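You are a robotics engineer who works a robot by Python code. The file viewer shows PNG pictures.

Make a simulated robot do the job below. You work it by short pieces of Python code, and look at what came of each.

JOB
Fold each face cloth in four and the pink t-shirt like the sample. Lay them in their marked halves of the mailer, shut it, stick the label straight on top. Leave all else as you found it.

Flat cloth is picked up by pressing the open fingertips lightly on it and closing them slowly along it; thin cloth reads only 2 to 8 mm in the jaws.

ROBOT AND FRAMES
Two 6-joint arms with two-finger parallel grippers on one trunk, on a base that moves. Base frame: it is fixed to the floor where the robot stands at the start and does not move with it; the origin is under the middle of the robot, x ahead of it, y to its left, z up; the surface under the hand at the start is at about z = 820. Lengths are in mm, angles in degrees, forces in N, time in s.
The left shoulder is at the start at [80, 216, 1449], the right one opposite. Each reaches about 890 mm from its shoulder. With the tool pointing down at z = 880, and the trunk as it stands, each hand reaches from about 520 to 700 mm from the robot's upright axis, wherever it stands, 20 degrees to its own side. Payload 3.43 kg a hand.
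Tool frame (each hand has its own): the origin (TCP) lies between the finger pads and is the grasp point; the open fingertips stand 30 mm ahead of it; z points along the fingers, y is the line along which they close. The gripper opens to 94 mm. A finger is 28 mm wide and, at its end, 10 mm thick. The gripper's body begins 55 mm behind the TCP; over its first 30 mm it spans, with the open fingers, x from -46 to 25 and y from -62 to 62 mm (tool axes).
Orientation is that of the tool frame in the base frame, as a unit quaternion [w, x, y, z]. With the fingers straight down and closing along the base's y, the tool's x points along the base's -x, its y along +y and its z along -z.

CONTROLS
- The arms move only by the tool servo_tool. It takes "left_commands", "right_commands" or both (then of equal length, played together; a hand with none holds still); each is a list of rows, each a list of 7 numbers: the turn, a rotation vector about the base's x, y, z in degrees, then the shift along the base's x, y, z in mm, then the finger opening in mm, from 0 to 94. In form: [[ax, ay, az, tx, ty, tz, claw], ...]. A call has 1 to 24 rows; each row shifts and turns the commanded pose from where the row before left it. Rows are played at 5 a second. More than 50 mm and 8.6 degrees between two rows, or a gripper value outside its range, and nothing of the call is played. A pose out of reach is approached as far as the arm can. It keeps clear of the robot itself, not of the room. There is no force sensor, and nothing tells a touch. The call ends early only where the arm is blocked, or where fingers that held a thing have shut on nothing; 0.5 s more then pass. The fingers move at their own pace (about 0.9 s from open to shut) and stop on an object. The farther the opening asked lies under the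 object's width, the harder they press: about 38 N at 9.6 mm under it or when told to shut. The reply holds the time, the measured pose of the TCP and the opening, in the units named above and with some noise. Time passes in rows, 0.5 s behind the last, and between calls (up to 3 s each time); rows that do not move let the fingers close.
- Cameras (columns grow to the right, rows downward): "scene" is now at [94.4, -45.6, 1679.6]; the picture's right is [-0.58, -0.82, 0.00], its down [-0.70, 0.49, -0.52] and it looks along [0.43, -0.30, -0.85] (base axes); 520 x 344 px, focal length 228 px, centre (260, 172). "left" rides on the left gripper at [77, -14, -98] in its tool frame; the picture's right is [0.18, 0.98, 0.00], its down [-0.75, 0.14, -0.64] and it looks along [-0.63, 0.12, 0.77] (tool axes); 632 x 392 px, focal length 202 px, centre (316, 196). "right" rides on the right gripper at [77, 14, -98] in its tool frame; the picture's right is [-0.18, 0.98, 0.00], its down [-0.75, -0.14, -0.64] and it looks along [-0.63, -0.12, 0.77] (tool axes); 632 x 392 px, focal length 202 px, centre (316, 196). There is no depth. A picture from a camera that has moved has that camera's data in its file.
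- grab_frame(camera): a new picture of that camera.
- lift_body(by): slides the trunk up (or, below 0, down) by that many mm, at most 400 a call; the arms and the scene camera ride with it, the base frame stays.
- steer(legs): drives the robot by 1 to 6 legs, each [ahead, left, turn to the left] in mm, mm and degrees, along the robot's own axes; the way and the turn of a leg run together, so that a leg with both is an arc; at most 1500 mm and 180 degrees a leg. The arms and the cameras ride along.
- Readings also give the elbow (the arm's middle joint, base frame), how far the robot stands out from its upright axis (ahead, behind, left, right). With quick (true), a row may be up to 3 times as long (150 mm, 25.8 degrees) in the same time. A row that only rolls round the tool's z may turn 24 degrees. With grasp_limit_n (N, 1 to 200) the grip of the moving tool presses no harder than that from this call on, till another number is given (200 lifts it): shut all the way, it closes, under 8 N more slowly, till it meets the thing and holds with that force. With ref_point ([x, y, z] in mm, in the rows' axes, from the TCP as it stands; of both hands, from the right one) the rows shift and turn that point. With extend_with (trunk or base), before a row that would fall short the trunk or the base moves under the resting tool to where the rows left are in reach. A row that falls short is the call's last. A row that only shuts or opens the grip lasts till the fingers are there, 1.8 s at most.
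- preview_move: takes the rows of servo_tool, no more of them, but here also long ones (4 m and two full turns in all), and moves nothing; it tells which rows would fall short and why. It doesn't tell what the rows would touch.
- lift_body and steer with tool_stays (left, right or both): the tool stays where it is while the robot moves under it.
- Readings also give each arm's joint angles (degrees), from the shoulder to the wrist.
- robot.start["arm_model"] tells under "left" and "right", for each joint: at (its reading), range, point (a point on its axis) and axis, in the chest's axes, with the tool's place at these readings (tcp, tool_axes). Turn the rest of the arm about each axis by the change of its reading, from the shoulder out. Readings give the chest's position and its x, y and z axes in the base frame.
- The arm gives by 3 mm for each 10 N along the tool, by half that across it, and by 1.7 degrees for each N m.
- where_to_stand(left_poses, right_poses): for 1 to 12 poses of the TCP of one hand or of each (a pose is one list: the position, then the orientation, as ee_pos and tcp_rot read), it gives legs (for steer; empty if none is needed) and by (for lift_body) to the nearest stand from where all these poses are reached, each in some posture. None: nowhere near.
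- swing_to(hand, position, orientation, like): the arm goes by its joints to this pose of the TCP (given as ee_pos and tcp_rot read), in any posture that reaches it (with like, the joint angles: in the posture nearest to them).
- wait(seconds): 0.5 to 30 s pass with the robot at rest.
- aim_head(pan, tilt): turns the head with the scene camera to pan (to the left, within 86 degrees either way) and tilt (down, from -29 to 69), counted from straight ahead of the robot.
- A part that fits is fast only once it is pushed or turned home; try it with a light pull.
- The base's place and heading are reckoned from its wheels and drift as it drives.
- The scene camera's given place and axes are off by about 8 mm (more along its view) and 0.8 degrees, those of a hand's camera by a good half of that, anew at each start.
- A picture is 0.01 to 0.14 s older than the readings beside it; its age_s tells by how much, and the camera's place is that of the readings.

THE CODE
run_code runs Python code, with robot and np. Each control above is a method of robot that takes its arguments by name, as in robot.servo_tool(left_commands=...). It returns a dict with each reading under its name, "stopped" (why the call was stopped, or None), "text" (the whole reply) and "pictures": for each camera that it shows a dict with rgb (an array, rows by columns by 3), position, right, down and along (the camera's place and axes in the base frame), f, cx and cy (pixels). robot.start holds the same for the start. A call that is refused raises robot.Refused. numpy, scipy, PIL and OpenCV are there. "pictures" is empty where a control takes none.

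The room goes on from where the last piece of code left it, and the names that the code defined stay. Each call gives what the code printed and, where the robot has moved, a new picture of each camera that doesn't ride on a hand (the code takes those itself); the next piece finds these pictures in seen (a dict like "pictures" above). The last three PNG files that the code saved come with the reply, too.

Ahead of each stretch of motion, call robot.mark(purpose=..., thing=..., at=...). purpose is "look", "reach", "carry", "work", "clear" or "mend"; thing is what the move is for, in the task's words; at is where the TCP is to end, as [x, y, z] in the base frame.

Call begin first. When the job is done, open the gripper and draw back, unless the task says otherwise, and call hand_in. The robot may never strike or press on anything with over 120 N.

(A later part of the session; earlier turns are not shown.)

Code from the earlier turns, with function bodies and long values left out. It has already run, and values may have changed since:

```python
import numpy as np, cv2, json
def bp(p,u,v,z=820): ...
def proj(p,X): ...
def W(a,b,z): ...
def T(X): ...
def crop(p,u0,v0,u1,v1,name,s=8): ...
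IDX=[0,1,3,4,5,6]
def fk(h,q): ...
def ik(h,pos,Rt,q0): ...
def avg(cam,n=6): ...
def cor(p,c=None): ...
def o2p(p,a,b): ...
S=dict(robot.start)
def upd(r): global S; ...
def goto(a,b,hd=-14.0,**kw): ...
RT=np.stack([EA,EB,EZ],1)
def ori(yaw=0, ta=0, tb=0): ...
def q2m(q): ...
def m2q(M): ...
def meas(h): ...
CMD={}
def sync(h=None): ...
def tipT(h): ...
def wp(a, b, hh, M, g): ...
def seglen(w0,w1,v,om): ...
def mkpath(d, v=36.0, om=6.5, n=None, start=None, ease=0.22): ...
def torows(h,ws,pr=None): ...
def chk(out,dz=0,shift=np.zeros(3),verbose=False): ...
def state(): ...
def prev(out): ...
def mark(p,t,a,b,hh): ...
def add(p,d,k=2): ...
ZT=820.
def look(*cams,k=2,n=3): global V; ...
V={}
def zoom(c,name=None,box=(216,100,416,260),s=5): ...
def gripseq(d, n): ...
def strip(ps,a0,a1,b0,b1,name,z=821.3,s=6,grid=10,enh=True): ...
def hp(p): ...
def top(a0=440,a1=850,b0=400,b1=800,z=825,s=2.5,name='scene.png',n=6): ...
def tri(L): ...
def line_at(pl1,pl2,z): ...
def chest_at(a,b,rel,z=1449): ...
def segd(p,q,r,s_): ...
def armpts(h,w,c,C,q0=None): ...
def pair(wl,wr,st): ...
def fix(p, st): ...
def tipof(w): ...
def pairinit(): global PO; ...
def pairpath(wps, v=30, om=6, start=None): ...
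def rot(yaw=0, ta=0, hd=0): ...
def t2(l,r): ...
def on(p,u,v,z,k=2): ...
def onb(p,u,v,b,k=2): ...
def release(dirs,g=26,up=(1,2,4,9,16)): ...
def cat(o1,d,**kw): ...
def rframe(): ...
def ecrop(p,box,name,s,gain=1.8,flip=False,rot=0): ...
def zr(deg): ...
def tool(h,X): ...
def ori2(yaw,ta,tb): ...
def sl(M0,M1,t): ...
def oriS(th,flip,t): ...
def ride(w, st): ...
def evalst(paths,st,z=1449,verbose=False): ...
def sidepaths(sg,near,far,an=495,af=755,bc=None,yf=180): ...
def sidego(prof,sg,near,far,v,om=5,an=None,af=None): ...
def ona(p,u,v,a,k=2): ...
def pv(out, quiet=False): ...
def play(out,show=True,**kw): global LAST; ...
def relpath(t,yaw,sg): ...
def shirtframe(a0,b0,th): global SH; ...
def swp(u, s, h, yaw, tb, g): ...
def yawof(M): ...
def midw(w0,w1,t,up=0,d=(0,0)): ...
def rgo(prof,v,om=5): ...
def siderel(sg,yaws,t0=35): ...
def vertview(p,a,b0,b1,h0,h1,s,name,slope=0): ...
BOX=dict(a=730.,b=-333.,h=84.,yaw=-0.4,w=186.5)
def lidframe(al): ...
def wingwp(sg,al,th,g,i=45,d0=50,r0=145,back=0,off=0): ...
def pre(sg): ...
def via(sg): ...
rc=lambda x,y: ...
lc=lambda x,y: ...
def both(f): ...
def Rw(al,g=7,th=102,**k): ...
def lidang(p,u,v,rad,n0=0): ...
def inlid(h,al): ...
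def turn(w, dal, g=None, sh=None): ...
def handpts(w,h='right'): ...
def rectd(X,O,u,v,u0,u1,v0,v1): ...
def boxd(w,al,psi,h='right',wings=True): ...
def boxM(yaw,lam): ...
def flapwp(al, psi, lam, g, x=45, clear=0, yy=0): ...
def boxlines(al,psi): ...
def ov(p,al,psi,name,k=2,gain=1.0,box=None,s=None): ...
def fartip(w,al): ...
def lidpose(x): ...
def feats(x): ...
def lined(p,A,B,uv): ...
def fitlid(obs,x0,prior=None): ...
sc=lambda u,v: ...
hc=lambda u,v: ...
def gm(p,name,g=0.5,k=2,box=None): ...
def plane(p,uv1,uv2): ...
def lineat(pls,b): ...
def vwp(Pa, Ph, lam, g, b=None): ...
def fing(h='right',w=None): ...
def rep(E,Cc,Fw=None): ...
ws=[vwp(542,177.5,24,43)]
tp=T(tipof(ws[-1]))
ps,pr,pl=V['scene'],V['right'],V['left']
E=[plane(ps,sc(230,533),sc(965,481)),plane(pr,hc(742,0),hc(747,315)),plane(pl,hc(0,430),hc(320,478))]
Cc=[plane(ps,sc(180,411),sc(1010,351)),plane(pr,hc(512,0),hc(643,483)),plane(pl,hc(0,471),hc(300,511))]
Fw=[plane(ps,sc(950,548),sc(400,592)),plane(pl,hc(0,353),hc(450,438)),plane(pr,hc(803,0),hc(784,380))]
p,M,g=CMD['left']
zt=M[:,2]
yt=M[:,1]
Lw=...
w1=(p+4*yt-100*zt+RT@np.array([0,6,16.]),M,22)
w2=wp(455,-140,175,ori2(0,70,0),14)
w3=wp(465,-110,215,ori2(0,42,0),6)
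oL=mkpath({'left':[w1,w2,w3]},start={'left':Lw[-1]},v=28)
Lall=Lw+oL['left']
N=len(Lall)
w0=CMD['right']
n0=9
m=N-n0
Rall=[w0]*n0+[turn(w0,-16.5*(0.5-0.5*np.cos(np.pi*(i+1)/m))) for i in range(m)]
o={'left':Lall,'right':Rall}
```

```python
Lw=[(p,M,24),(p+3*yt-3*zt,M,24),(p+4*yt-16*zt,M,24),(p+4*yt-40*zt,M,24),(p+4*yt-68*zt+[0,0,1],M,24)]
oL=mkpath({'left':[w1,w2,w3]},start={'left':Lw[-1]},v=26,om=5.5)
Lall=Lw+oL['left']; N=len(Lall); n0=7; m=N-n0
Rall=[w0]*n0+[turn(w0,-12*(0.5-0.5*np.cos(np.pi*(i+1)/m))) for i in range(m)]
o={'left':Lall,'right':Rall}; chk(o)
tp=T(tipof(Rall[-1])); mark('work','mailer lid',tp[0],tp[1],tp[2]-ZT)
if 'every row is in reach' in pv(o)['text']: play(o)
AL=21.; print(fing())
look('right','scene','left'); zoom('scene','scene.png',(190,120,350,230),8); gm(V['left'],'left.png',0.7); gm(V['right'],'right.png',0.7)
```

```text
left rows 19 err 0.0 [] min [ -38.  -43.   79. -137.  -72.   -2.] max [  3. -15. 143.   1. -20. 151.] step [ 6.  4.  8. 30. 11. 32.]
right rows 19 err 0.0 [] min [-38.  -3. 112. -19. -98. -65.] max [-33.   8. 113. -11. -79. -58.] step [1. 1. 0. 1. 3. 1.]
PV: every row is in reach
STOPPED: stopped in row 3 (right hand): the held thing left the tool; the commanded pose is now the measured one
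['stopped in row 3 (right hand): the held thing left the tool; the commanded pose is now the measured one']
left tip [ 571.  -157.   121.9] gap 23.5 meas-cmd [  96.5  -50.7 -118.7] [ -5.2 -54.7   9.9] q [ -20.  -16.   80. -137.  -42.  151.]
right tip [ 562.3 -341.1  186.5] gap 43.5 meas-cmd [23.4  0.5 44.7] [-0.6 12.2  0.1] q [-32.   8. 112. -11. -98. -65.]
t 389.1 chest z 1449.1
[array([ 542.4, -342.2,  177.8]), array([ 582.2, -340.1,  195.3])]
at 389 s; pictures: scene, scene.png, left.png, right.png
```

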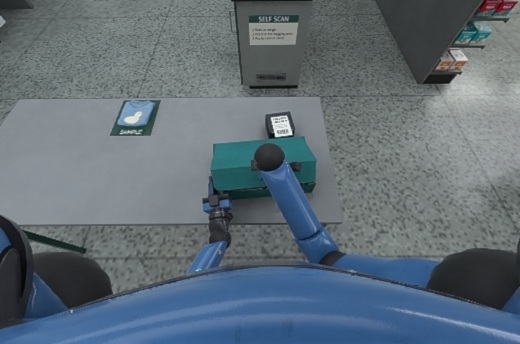

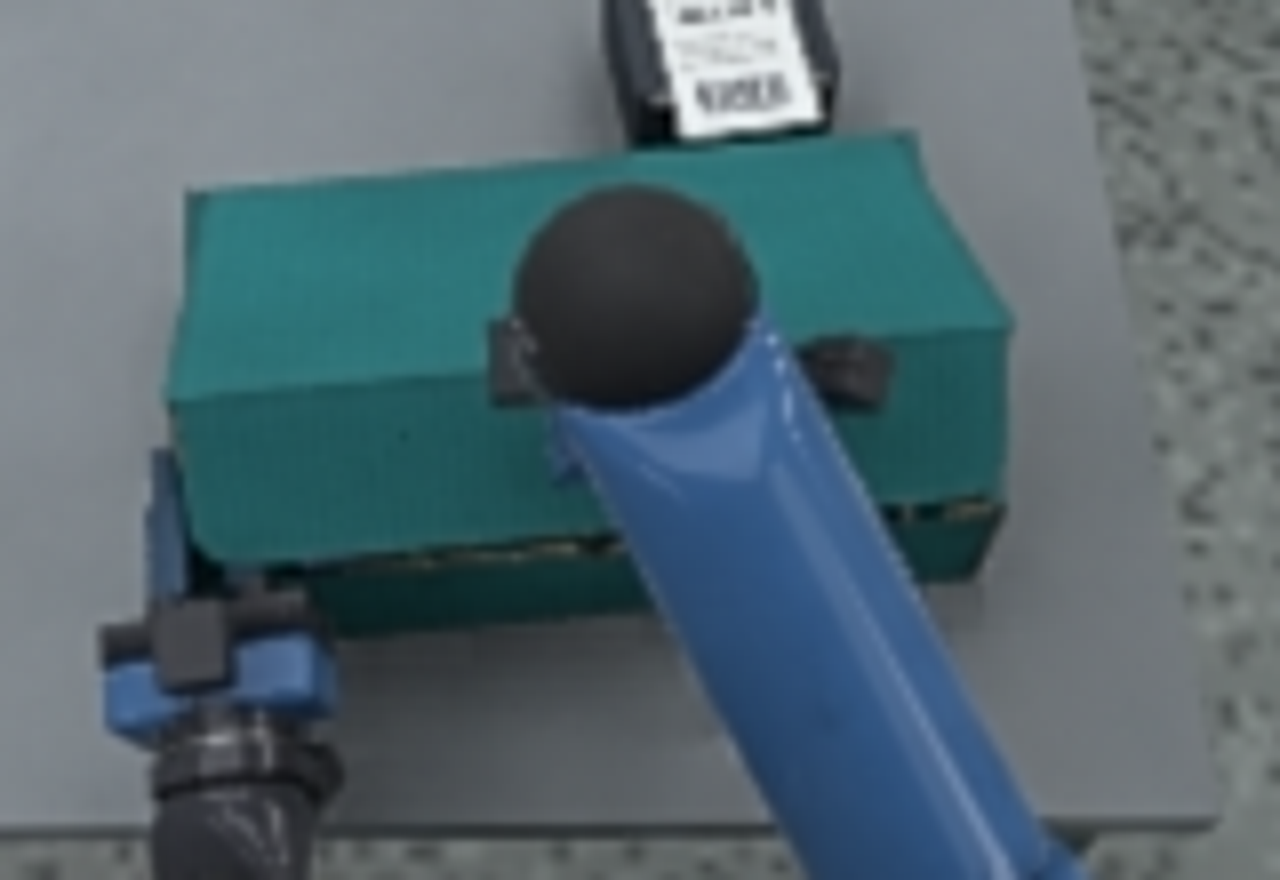

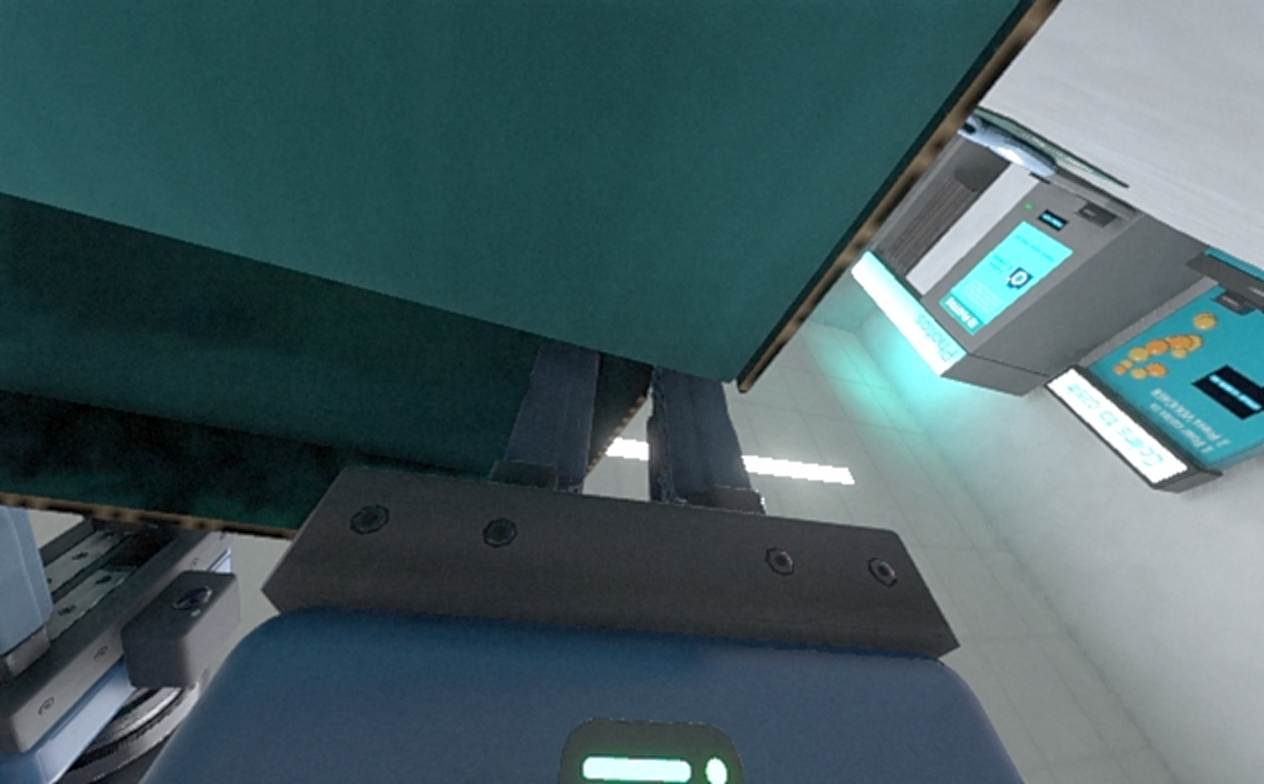

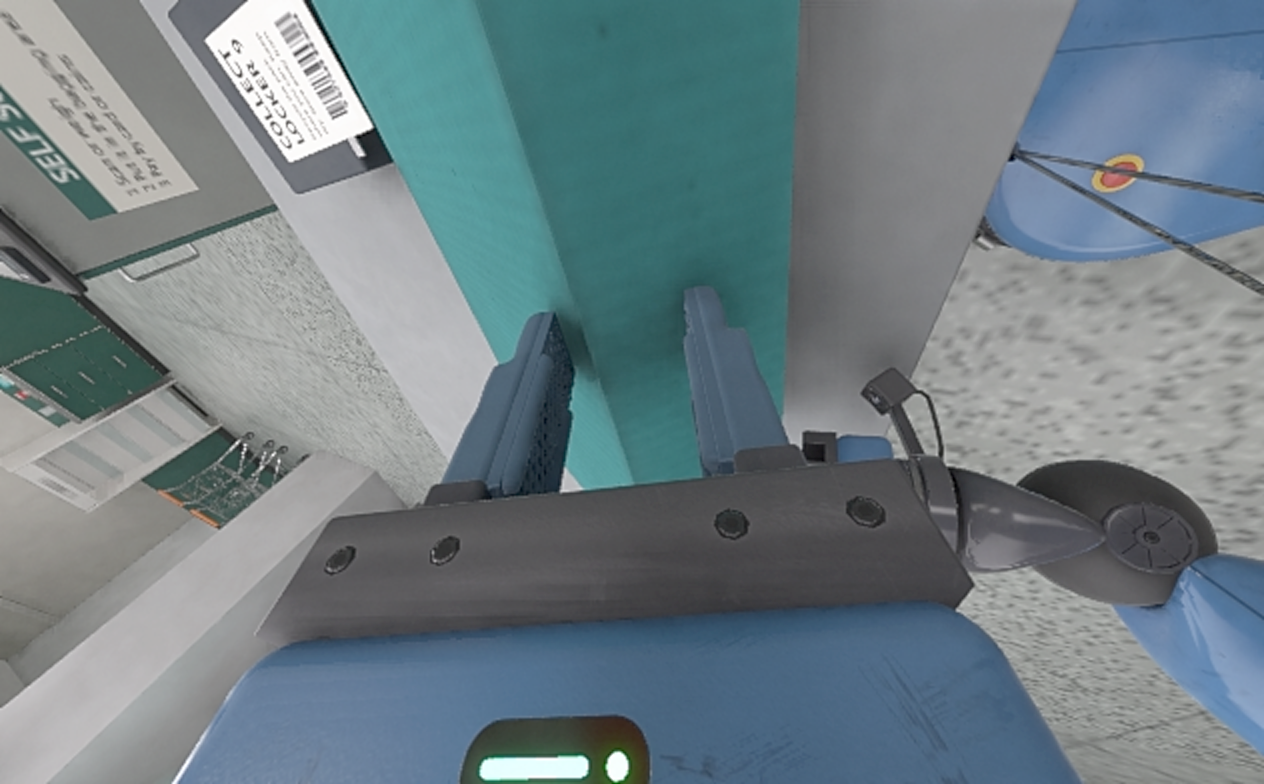

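```python
ps,pr,pl=V['scene'],V['right'],V['left']
E=[plane(ps,sc(240,565),sc(965,500)),plane(pr,hc(800,0),hc(786,410)),plane(pl,hc(0,497),hc(285,534))]
Cc=[plane(ps,sc(185,400),sc(1000,328)),plane(pr,hc(474,0),hc(634,483)),plane(pl,hc(0,390),hc(480,473))]
Fw=[plane(ps,sc(990,508),sc(400,561)),plane(pl,hc(0,192),hc(735,382))]
rep(E,Cc,Fw)
print('back corners',on(ps,*sc(187,191),ZT+85,1),on(ps,*sc(917,129),ZT+85,1))
print('hinge line',on(pr,309,0,ZT+87),on(pr,494,355,ZT+87))
print('front bottom',on(ps,*sc(345,637),ZT,1),on(ps,*sc(973,579),ZT,1),'front top R',on(ps,*sc(1003,506),ZT+85,1))
print('label',[on(pr,u,v,ZT+76) for u,v in [(207,40),(290,162),(372,128)]],'block',on(pr,299,193,ZT+70))
print('front top left', ona(pl,738,383,524))
state(); print(fing('left'))
```

```text
-170 edge [497.  146.4] [0.5 0.8 0.4] crease [554.2 199.8] [-1.1 -1.1  0.2] front [521.3  85.8] len 78.3 slope 43.0
-260 edge [504.7 145.9] [0.2 0.3 0.2] crease [561.4 200.2] [-1.2 -1.1  0.2] front [528.1  86.4] len 78.5 slope 43.8
-340 edge [511.5 145.4] [-0. -0. -0.] crease [567.8 200.5] [-1.3 -1.2  0.2] front [534.2  86.9] len 78.8 slope 44.4
-420 edge [518.4 144.9] [-0.3 -0.4 -0.2] crease [574.3 200.9] [-1.4 -1.3  0.2] front [540.3  87.4] len 79.1 slope 45.1
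back corners [ 749.4 -126.3  905. ] [ 782.5 -523.4  905. ]
hinge line [ 777.5 -457.   907. ] [ 756.4 -223.8  907. ]
front bottom [ 524.7 -211.5  820. ] [ 551.1 -540.7  820. ] front top R [ 551.3 -539.3  905. ]
label [array([ 910.7, -455.7,  896. ]), array([ 901.7, -381. ,  896. ]), array([ 790. , -397.1,  896. ])] block [ 927.  -356.3  890. ]
front top left [ 524.  -141.2   89.7]
left tip [ 571.  -157.   121.9] gap 23.5 meas-cmd [0. 0. 0.] [0. 0. 0.] q [ -20.  -16.   80. -137.  -42.  151.]
right tip [ 562.3 -341.1  186.5] gap 43.5 meas-cmd [0. 0. 0.] [0. 0. 0.] q [-32.   8. 112. -11. -98. -65.]
t 389.1 chest z 1449.1
[array([ 569.8, -145.4,  120.1]), array([ 572.3, -168.5,  123.7])]
at 389 s; pictures: none, as the robot has not moved
```

```python
BOX.update(a=766.,b=-325.,yaw=4.7); AL=30.
ov(V['right'],AL,74,'a.png'); ov(V['scene'],AL,74,'b.png',k=8,box=(190,120,350,230))
def hookwp(yaw,ta,tb,yy,hh,g,clear=0):
    # the left fingers' near side against the hinge's outer corner
    O,r,n,y=lidframe(0); M=RT@zr(BOX['yaw'])@RT.T@ori2(yaw,ta,tb); Z=RT.T@M
    best=None
    pts=np.array([(x,s*yv,z) for s in (-1,1) for x in (-14,14) for z in np.linspace(30,-20,51) for yv in (g/2,g/2+(10 if z>8 else 17))])
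    X=(pts-[0,0,30])@Z.T+[0,0,hh]; m=X[:,2]<87
    d=(X[m]@r).max()
    P=O+yy*y-r*(d+2.5+clear); return wp(P[0],P[1],hh,M,g)
C_=np.array(S['chest axes']).T; c_=np.array(S['chest position'])
for yaw,ta,tb,yy,hh,g in [(0,15,0,30,68,70),(0,20,0,30,68,70),(0,20,-10,30,66,50),(0,18,-20,10,64,0),(-90,20,0,10,68,0),(-90,20,-15,10,66,0),(-90,25,-10,10,68,0),(-45,22,-10,10,66,0),(-135,22,-10,10,66,0),(-120,25,-10,10,66,0)]:
    w=hookwp(yaw,ta,tb,yy,hh,g); out=[]
    for dz in (0,-40,-80):
        q,e=ik('left',C_.T@(w[0]-c_-[0,0,dz]),C_.T@w[1],None) if False else armpts('left',w,c_+[0,0,dz],C_,None)[:2]
        out.append((q[IDX].round().astype(int).tolist(),round(e,1)))
    X=handpts(w,'left'); hi=X[X[:,2]>100]; cl=[]
    for al in (30,23):
        O,r,n,y=lidframe(al); cl.append(round(float((-(hi-O)@n)[(hi-O)@r>0].min()-3)))
    print((yaw,ta,tb,yy,hh,g),(T(tipof(w))-[0,0,ZT]).round(),cl,out)
```

```text
(0, 15, 0, 30, 68, 70) [ 785. -293.   68.] [12, 21] [([-17, 55, 12, -7, -53, 26], np.float64(5.6)), ([-17, 48, 33, -6, -68, 24], np.float64(0.0)), ([-17, 46, 45, -6, -78, 23], np.float64(0.0))]
(0, 20, 0, 30, 68, 70) [ 788. -293.   68.] [0, 15] [([-18, 48, 25, -9, -55, 27], np.float64(0.0)), ([-18, 43, 42, -8, -67, 25], np.float64(0.0)), ([-18, 42, 52, -8, -76, 24], np.float64(0.0))]
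(0, 20, -10, 30, 66, 50) [ 788. -293.   66.] [-3, 11] [([-14, 43, 34, 4, -55, 16], np.float64(0.0)), ([-14, 40, 48, 3, -65, 17], np.float64(0.0)), ([-14, 39, 57, 3, -73, 17], np.float64(0.0))]
(0, 18, -20, 10, 64, 0) [ 790. -313.   64.] [-4, 10] [([-12, 47, 25, 18, -50, 5], np.float64(0.0)), ([-12, 41, 43, 16, -62, 9], np.float64(0.0)), ([-12, 40, 53, 15, -71, 12], np.float64(0.0))]
(-90, 20, 0, 10, 68, 0) [ 792. -313.   68.] [4, 13] [([-19, 54, 12, -11, -48, -60], np.float64(4.7)), ([-19, 47, 35, -9, -64, -63], np.float64(0.0)), ([-19, 45, 47, -9, -73, -64], np.float64(0.0))]
(-90, 20, -15, 10, 66, 0) [ 793. -313.   66.] [-3, 4] [([-14, 46, 28, 10, -51, -79], np.float64(0.0)), ([-14, 41, 44, 9, -62, -76], np.float64(0.0)), ([-14, 40, 54, 8, -70, -75], np.float64(0.0))]
(-90, 25, -10, 10, 68, 0) [ 795. -313.   68.] [-7, 1] [([-16, 41, 36, 1, -51, -71], np.float64(0.0)), ([-16, 38, 49, 1, -61, -71], np.float64(0.0)), ([-16, 38, 58, 1, -69, -71], np.float64(0.0))]
(-45, 22, -10, 10, 66, 0) [ 799. -312.   66.] [-4, 8] [([-16, 48, 24, 2, -48, -27], np.float64(0.0)), ([-16, 42, 42, 2, -61, -27], np.float64(0.0)), ([-16, 41, 52, 2, -69, -26], np.float64(0.0))]
(-135, 22, -10, 10, 66, 0) [ 800. -312.   66.] [-1, 6] [([-16, 48, 23, 2, -48, -117], np.float64(0.0)), ([-16, 42, 42, 2, -61, -117], np.float64(0.0)), ([-16, 41, 52, 2, -69, -116], np.float64(0.0))]
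(-120, 25, -10, 10, 66, 0) [ 801. -312.   66.] [-8, 0] [([-16, 44, 30, 1, -48, -101], np.float64(0.0)), ([-16, 40, 46, 1, -59, -101], np.float64(0.0)), ([-16, 39, 55, 1, -67, -101], np.float64(0.0))]
at 389 s; pictures: a.png, b.png
```

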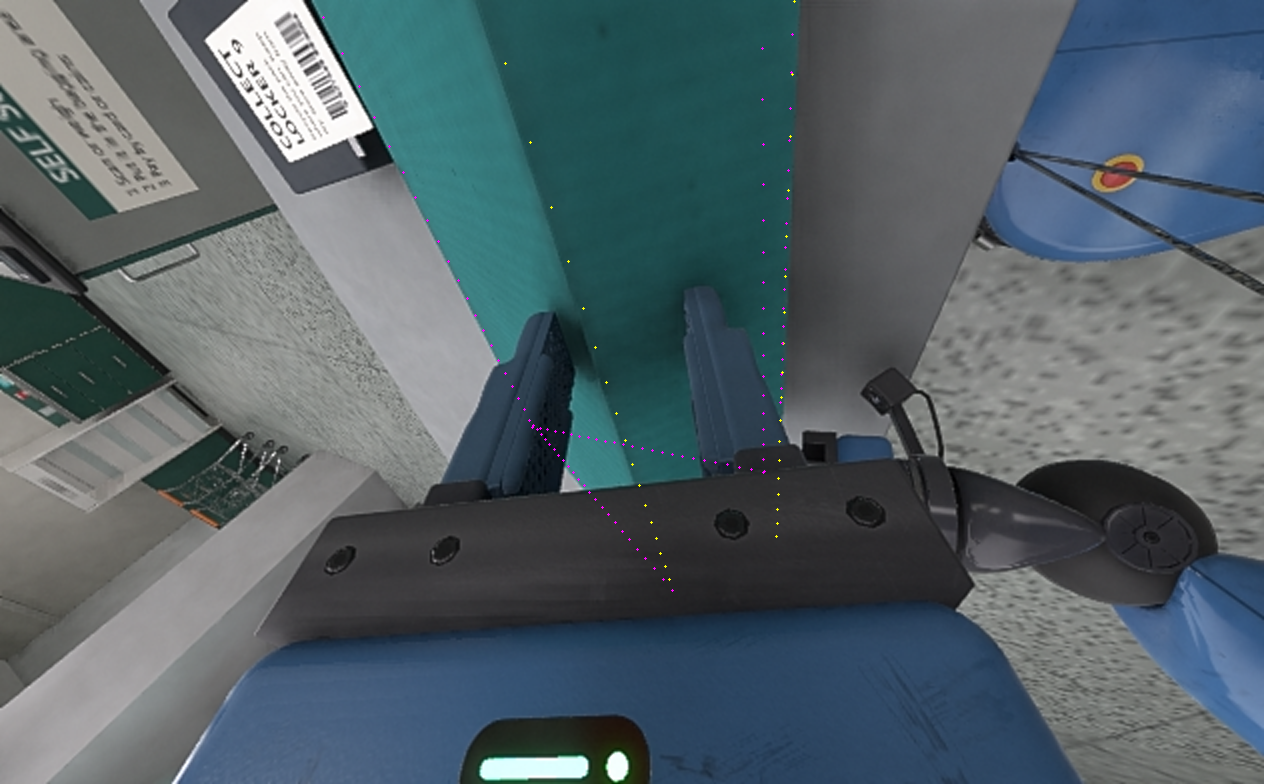

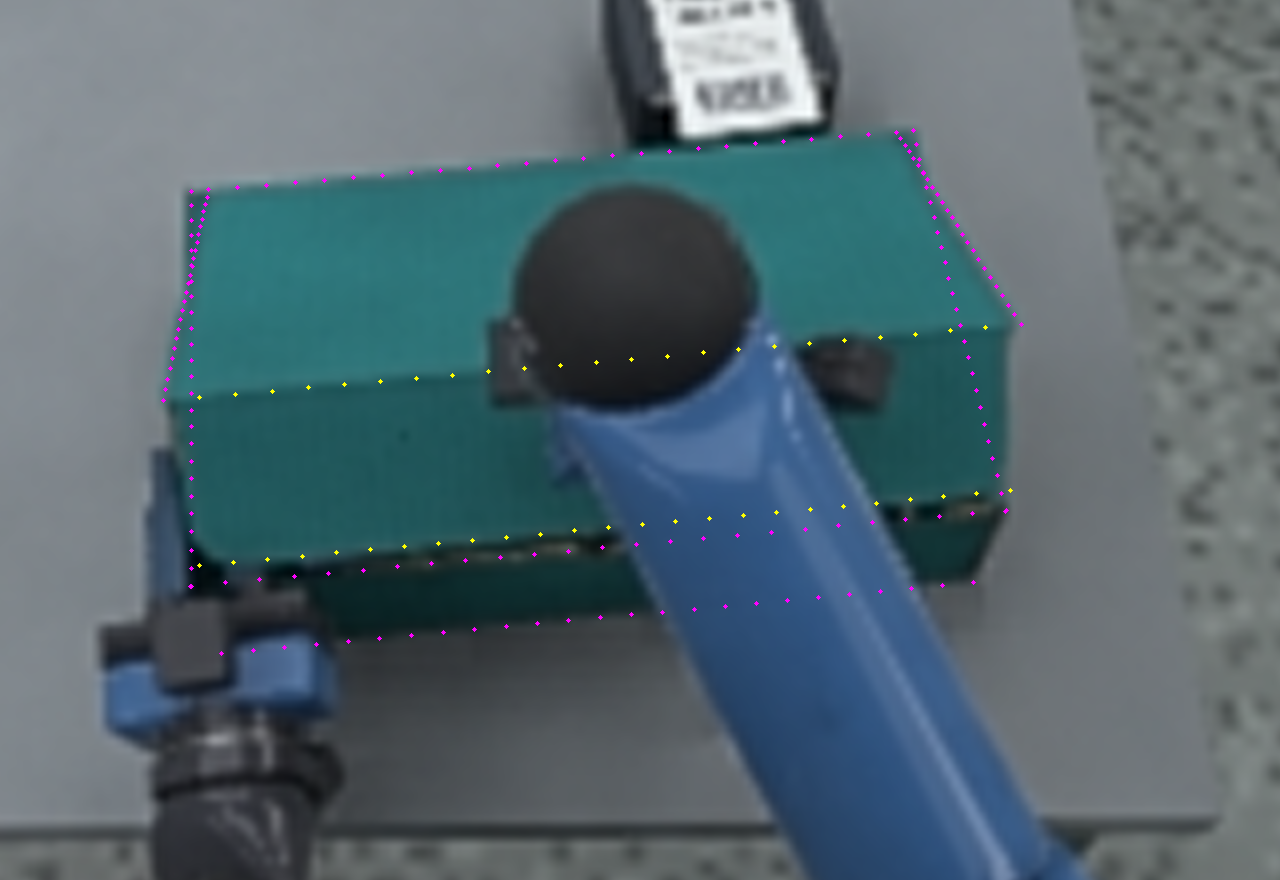

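```python
p,M,g=CMD['left']; zt=M[:,2]; yt=M[:,1]
Lw=[(p-8*zt,M,26),(p-28*zt,M,26),(p-55*zt+[0,0,1],M,26)]
w1=(p-92*zt+RT@np.array([0,6,14.]),M,26)
w2=wp(455,-135,180,ori2(0,68,0),36); w3=wp(490,-105,265,ori2(2,42,0),48); w4=wp(600,-135,315,ori2(3,25,0),58)
oA={'left':Lw+mkpath({'left':[w1,w2,w3,w4]},start={'left':Lw[-1]},v=34,om=5.5)['left']}
chk(oA); pv(oA)
def armgap(wl,wr,dz=0):
    c=np.array(S['chest position'])+[0,0,dz]; C=np.array(S['chest axes']).T
    L=armpts('left',wl,c,C,None)[2]; Rr=armpts('right',wr,c,C,None)[2]
    d=min(segd(L[a],L[a+1],Rr[b],Rr[b+1]) for a in (1,2) for b in (1,2))
    A=handpts(wl,'left'); B=handpts(wr,'right'); return round(d),round(np.linalg.norm(A[:,None]-B[None],axis=2).min())
for l in oA['left']: print((T(tipof(l))-[0,0,ZT]).round(),boxd(l,30,74,'left',False))
w4b=(w4[0]-[0,0,60],w4[1],w4[2])
hk=hookwp(0,15,0,30,68,70); hk1=hookwp(0,15,0,30,68,70,11); hk2=(hk1[0]+[0,0,40],hk1[1],70)
oB=mkpath({'left':[wp(720,-235,195,ori2(4,18,0),68),hk2,hk1]},start={'left':w4b},v=[34,30,16])
for l in oB['left']:
    c=np.array(S['chest position'])+[0,0,-60]; q,e,_=armpts('left',l,c,C_,None)
    print((T(tipof(l))-[0,0,ZT]).round(),boxd(l,30,74,'left',False)['lid'],q[IDX].round(),round(e,1),armgap(l,CMD['right'],-60))
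print(armpts('right',CMD['right'],c,C_,None)[0][IDX].round())
```

```text
left rows 21 err 11.7 [15, 19, 20] min [ -37.  -43.   80. -136. -115.   -1.] max [  4.  14. 147.   2. -20. 150.] step [ 7.  9.  7. 33. 15. 36.]
PV: left hand would fall short: row 16 (row 16: joint 3 at its end (1 is at the shoulder); short by 11.0 mm and 3.0 degrees; the last pose is in reach with the trunk moved by 50.0 mm; with extend_with the robot looks for a place from which the rows are in reach)
[ 563. -158.  121.] {'lid': 48, 'flap': 13, 'front': 15, 'side': 15, 'table': 11}
[ 543. -160.  119.] {'lid': 60, 'flap': 15, 'front': 16, 'side': 16, 'table': 8}
[ 517. -164.  117.] {'lid': 75, 'flap': 14, 'front': 15, 'side': 15, 'table': 6}
[ 500. -163.  120.] {'lid': 82, 'flap': 8, 'front': 26, 'side': 25, 'table': 10}
[ 479. -162.  127.] {'lid': 93, 'flap': 21, 'front': 46, 'side': 45, 'table': 19}
[ 471. -159.  135.] {'lid': 94, 'flap': 28, 'front': 58, 'side': 57, 'table': 38}
[ 465. -155.  143.] {'lid': 95, 'flap': 33, 'front': 69, 'side': 68, 'table': 56}
[ 460. -151.  151.] {'lid': 96, 'flap': 38, 'front': 79, 'side': 78, 'table': 74}
[ 457. -145.  160.] {'lid': 95, 'flap': 44, 'front': 88, 'side': 88, 'table': 94}
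[ 456. -140.  170.] {'lid': 94, 'flap': 49, 'front': 97, 'side': 97, 'table': 116}
[ 455. -135.  181.] {'lid': 93, 'flap': 54, 'front': 107, 'side': 106, 'table': 139}
[ 457. -128.  195.] {'lid': 90, 'flap': 61, 'front': 118, 'side': 117, 'table': 166}
[ 462. -121.  212.] {'lid': 87, 'flap': 71, 'front': 131, 'side': 130, 'table': 196}
[ 469. -113.  230.] {'lid': 87, 'flap': 81, 'front': 145, 'side': 145, 'table': 218}
[ 478. -108.  248.] {'lid': 89, 'flap': 89, 'front': 160, 'side': 160, 'table': 237}
[ 489. -105.  263.] {'lid': 92, 'flap': 94, 'front': 174, 'side': 174, 'table': 253}
[ 503. -106.  277.] {'lid': 93, 'flap': 94, 'front': 185, 'side': 185, 'table': 267}
[ 526. -111.  289.] {'lid': 92, 'flap': 93, 'front': 197, 'side': 197, 'table': 280}
[ 554. -119.  301.] {'lid': 96, 'flap': 96, 'front': 211, 'side': 209, 'table': 293}
[ 584. -129.  310.] {'lid': 108, 'flap': 108, 'front': 227, 'side': 220, 'table': 303}
[ 600. -135.  315.] {'lid': 117, 'flap': 117, 'front': 236, 'side': 225, 'table': 308}
[ 612. -145.  251.] 64 [  -4.   16.  126.   -2. -115.    6.] 9.4 (207, 95)
[ 635. -165.  243.] 68 [  -6.   20.  119.   -3. -115.    8.] 3.6 (191, 88)
[ 658. -184.  233.] 70 [  -9.   23.  112.   -4. -114.   11.] 0.0 (176, 73)
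[ 680. -203.  221.] 70 [ -10.   26.  105.   -4. -111.   12.] 0.0 (164, 61)
[ 701. -220.  209.] 69 [ -12.   29.   97.   -4. -108.   14.] 0.0 (153, 54)
[ 720. -235.  195.] 66 [ -13.   32.   90.   -4. -104.   16.] 0.0 (144, 44)
[ 741. -251.  179.] 62 [ -14.   35.   81.   -5. -100.   17.] 0.0 (135, 35)
[ 762. -267.  160.] 56 [-15.  39.  71.  -5. -94.  19.] 0.0 (127, 50)
[ 781. -281.  140.] 47 [-16.  43.  60.  -5. -88.  21.] 0.0 (121, 72)
[ 794. -290.  120.] 36 [-16.  47.  49.  -6. -82.  22.] 0.0 (118, 79)
[ 796. -292.  103.] 25 [-17.  49.  43.  -6. -78.  22.] 0.0 (117, 81)
[ 796. -292.   88.] 19 [-17.  49.  39.  -6. -75.  23.] 0.0 (117, 78)
[ 796. -292.   74.] 16 [-17.  50.  35.  -6. -71.  23.] 0.0 (117, 78)
[ 796. -292.   68.] 14 [-17.  51.  33.  -6. -70.  23.] 0.0 (117, 79)
[ -32.   13.  118.  -11. -109.  -67.]
at 389 s; pictures: scene
```

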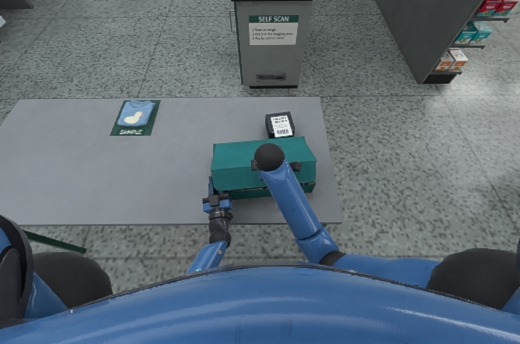

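```python
Lw=[(p-8*zt,M,26),(p-28*zt,M,26),(p-55*zt,M,26),(p-78*zt+[0,0,2],M,26)]
w1=(p-100*zt+RT@np.array([0,10,16.]),M,26)
w2=wp(462,-120,172,ori2(0,68,0),36); w3=wp(530,-85,228,ori2(2,43,0),48); w4=wp(650,-110,280,ori2(3,28,-4),58)
oA={'left':Lw+mkpath({'left':[w1,w2,w3,w4]},start={'left':Lw[-1]},v=34,om=5.5)['left']}
ok=chk(oA); t=pv(oA)['text']
print([min(boxd(l,30,74,'left',False)[k] for k in ('lid','flap','front','side')) for l in oA['left']])
if ok and 'every row is in reach' in t:
    mark('mend','mailer (left hand goes behind it as a backstop)',650,-110,280)
    play(oA)
    look('scene','left')
```

```text
left rows 22 err 0.0 [] min [ -37.  -42.   80. -136. -106.   -8.] max [  9.  16. 137.   7. -11. 150.] step [ 7.  7.  7. 48. 13. 52.]
PV: every row is in reach
[13, 15, 14, 14, 21, 29, 30, 32, 35, 39, 43, 49, 52, 56, 58, 54, 50, 48, 57, 76, 98, 110]
left tip [ 650.1 -110.4  279.9] gap 57.0 meas-cmd [ 0.1 -0.5 -0.1] [0.2 0.1 0.2] q [   4.   16.  118.    5. -106.    2.]
right tip [ 561.9 -341.   186.9] gap 43.5 meas-cmd [-0.4  0.1  0.4] [ 0.   0.  -0.1] q [-32.   8. 112. -11. -99. -65.]
t 394.6 chest z 1449.1
at 395 s; pictures: scene, scene.png, left.png
```

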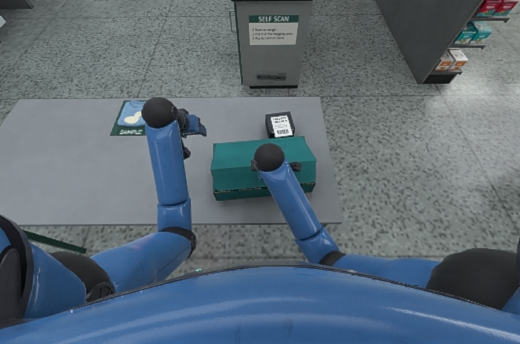

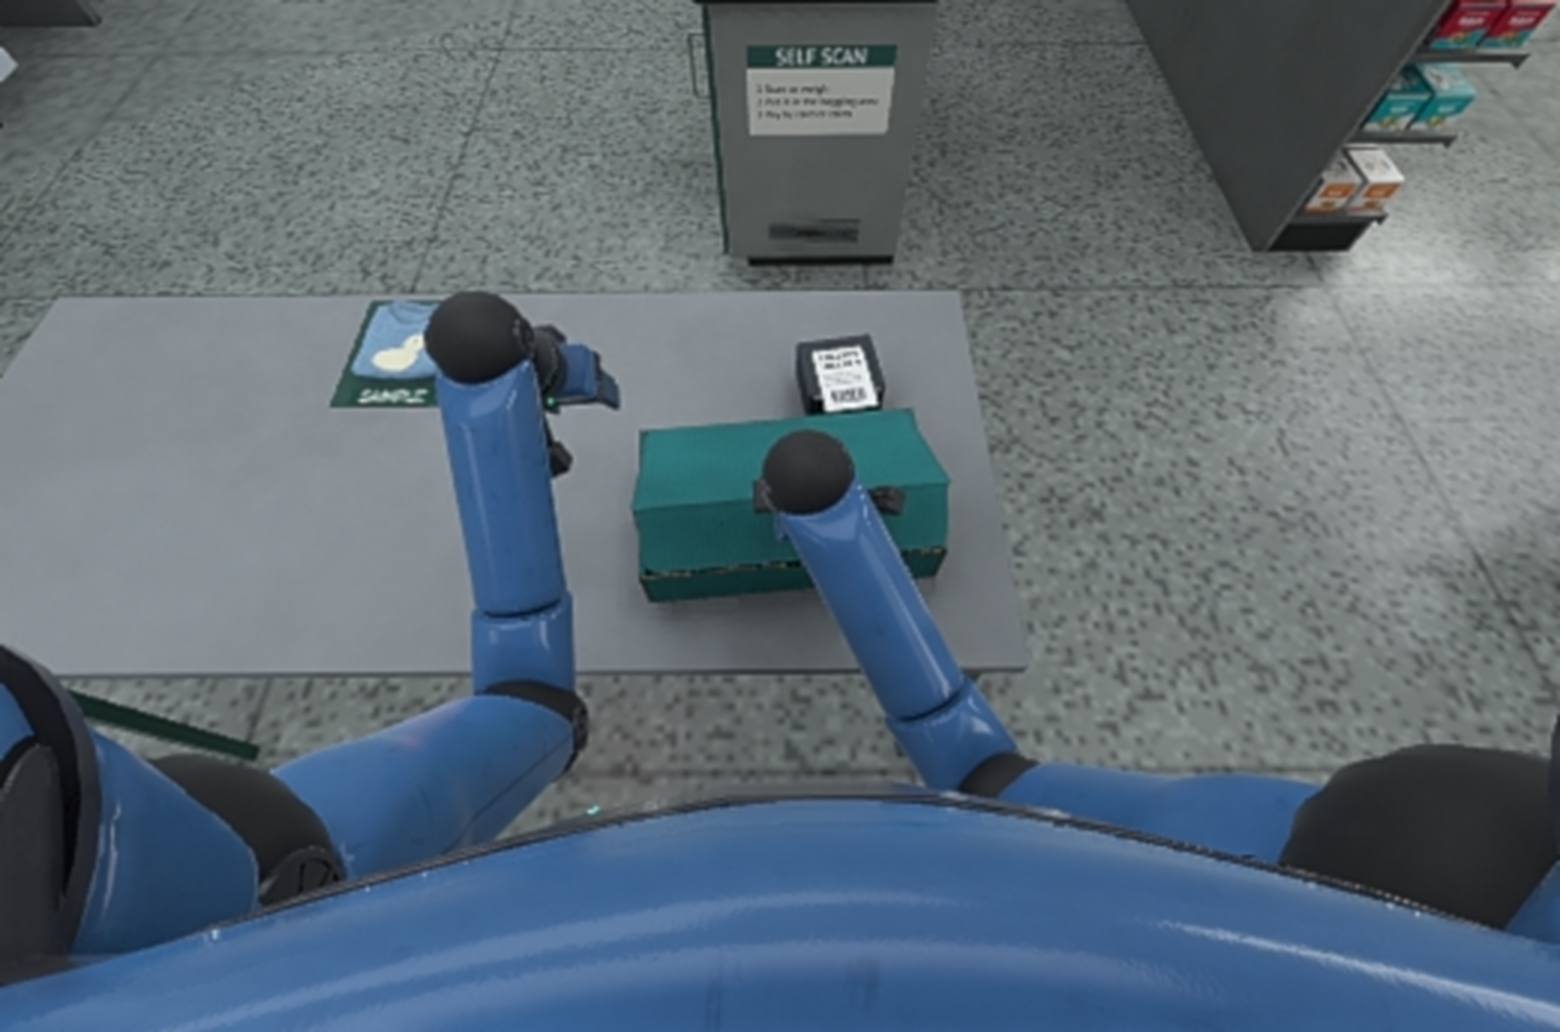

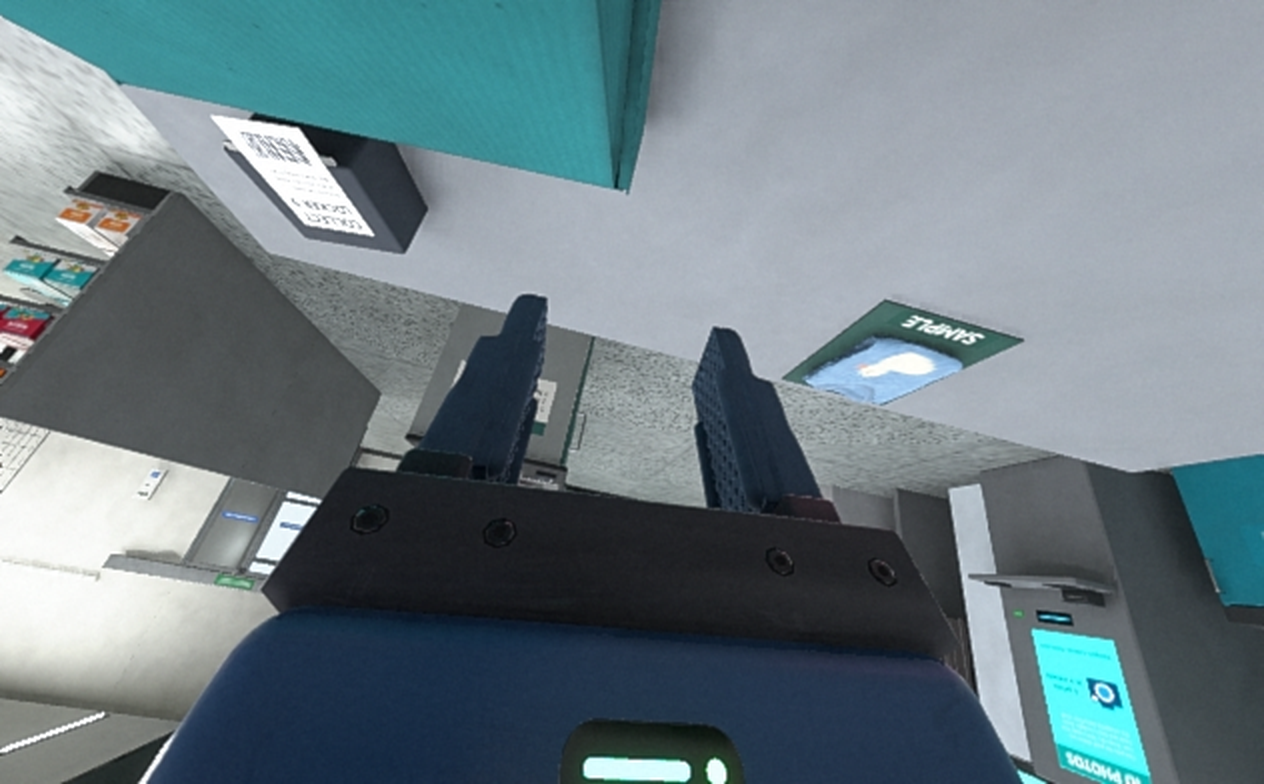

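```python
pl=V['left']; LBL4=pl
print('hinge',on(pl,628,192,ZT+85),on(pl,615,188,ZT+86),on(pl,300,120,ZT+86),on(pl,120,82,ZT+86))
print('label',[on(pl,u,v,ZT+76) for u,v in [(212,116),(298,126),(374,237),(304,227)]],'block bottom',on(pl,427,208,ZT),on(pl,392,143,ZT))
cr=CMD['right']
r=upd(robot.lift_body(by=-55,tool_stays='right')); print(r['stopped']); sync(); state(); print(fing())
def pathB():
    hk1=hookwp(0,15,-3,28,68,64,10); hk2=(hk1[0]+[0,0,38],hk1[1],64)
    return mkpath({'left':[wp(745,-205,178,ori2(4,19,-4),62),hk2,hk1]},v=[34,30,16])
oB=pathB(); chk(oB); pv(oB)
print([(boxd(l,30,74,'left',False)['lid'],armgap(l,CMD['right'])) for l in oB['left']])
```

```text
hinge [ 752. -125.  905.] [ 750.9 -135.6  906. ] [ 770.8 -381.3  906. ] [ 782.6 -517.8  906. ]
label [array([ 800.9, -471.1,  896. ]), array([ 786.5, -396.1,  896. ]), array([ 905.7, -382.3,  896. ]), array([ 920.1, -462. ,  896. ])] block bottom [ 927.  -359.9  820. ] [ 847.  -373.4  820. ]
None
left tip [ 650.3 -110.1  225.7] gap 57.0 meas-cmd [0. 0. 0.] [0. 0. 0.] q [   4.   16.  118.    5. -106.    2.]
right tip [ 562.1 -341.   187.3] gap 43.5 meas-cmd [0. 0. 0.] [0. 0. 0.] q [ -32.   12.  118.  -11. -108.  -67.]
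t 396.3 chest z 1394.5
[array([ 542.2, -342. ,  178.6]), array([ 582. , -340. ,  196.1])]
left rows 13 err 0.0 [] min [ -16.   18.   35.   -3. -106.    3.] max [  2.  49. 115.   5. -69.  21.] step [ 3.  4. 10.  1.  5.  2.]
PV: every row is in reach
[(66, (240, 135)), (69, (224, 126)), (69, (209, 111)), (67, (195, 101)), (64, (182, 89)), (59, (167, 74)), (52, (150, 69)), (44, (136, 75)), (33, (126, 78)), (23, (123, 80)), (18, (122, 78)), (15, (122, 77)), (13, (122, 78))]
at 396 s; pictures: scene
```

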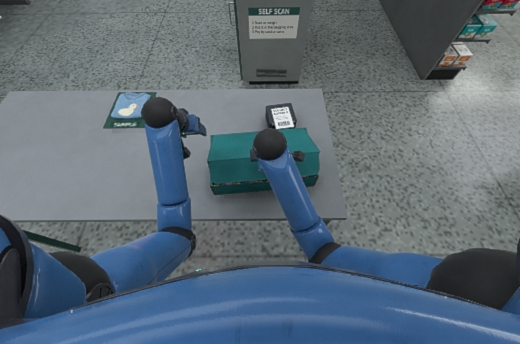

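```python
tp=T(tipof(oB['left'][-1])); mark('mend','mailer (backstop behind its back wall)',tp[0],tp[1],tp[2]-ZT)
play(oB); print(fing('left'),fing())
look('scene','left','right')
```

```text
left tip [ 795.7 -294.7   67.3] gap 62.9 meas-cmd [-0.1 -0.1 -0.7] [-0.2 -0.2 -0.2] q [-16.  49.  35.  -2. -69.  21.]
right tip [ 561.9 -340.9  186.8] gap 43.5 meas-cmd [-0.2  0.  -0.5] [0. 0. 0.] q [ -32.   12.  118.  -11. -108.  -67.]
t 399.3 chest z 1394.4
[array([ 793.6, -263.4,   65.6]), array([ 797.7, -326.1,   69. ])] [array([ 542. , -342. ,  178.1]), array([ 581.7, -339.9,  195.6])]
at 399 s; pictures: scene, scene.png, left.png, right.png
```

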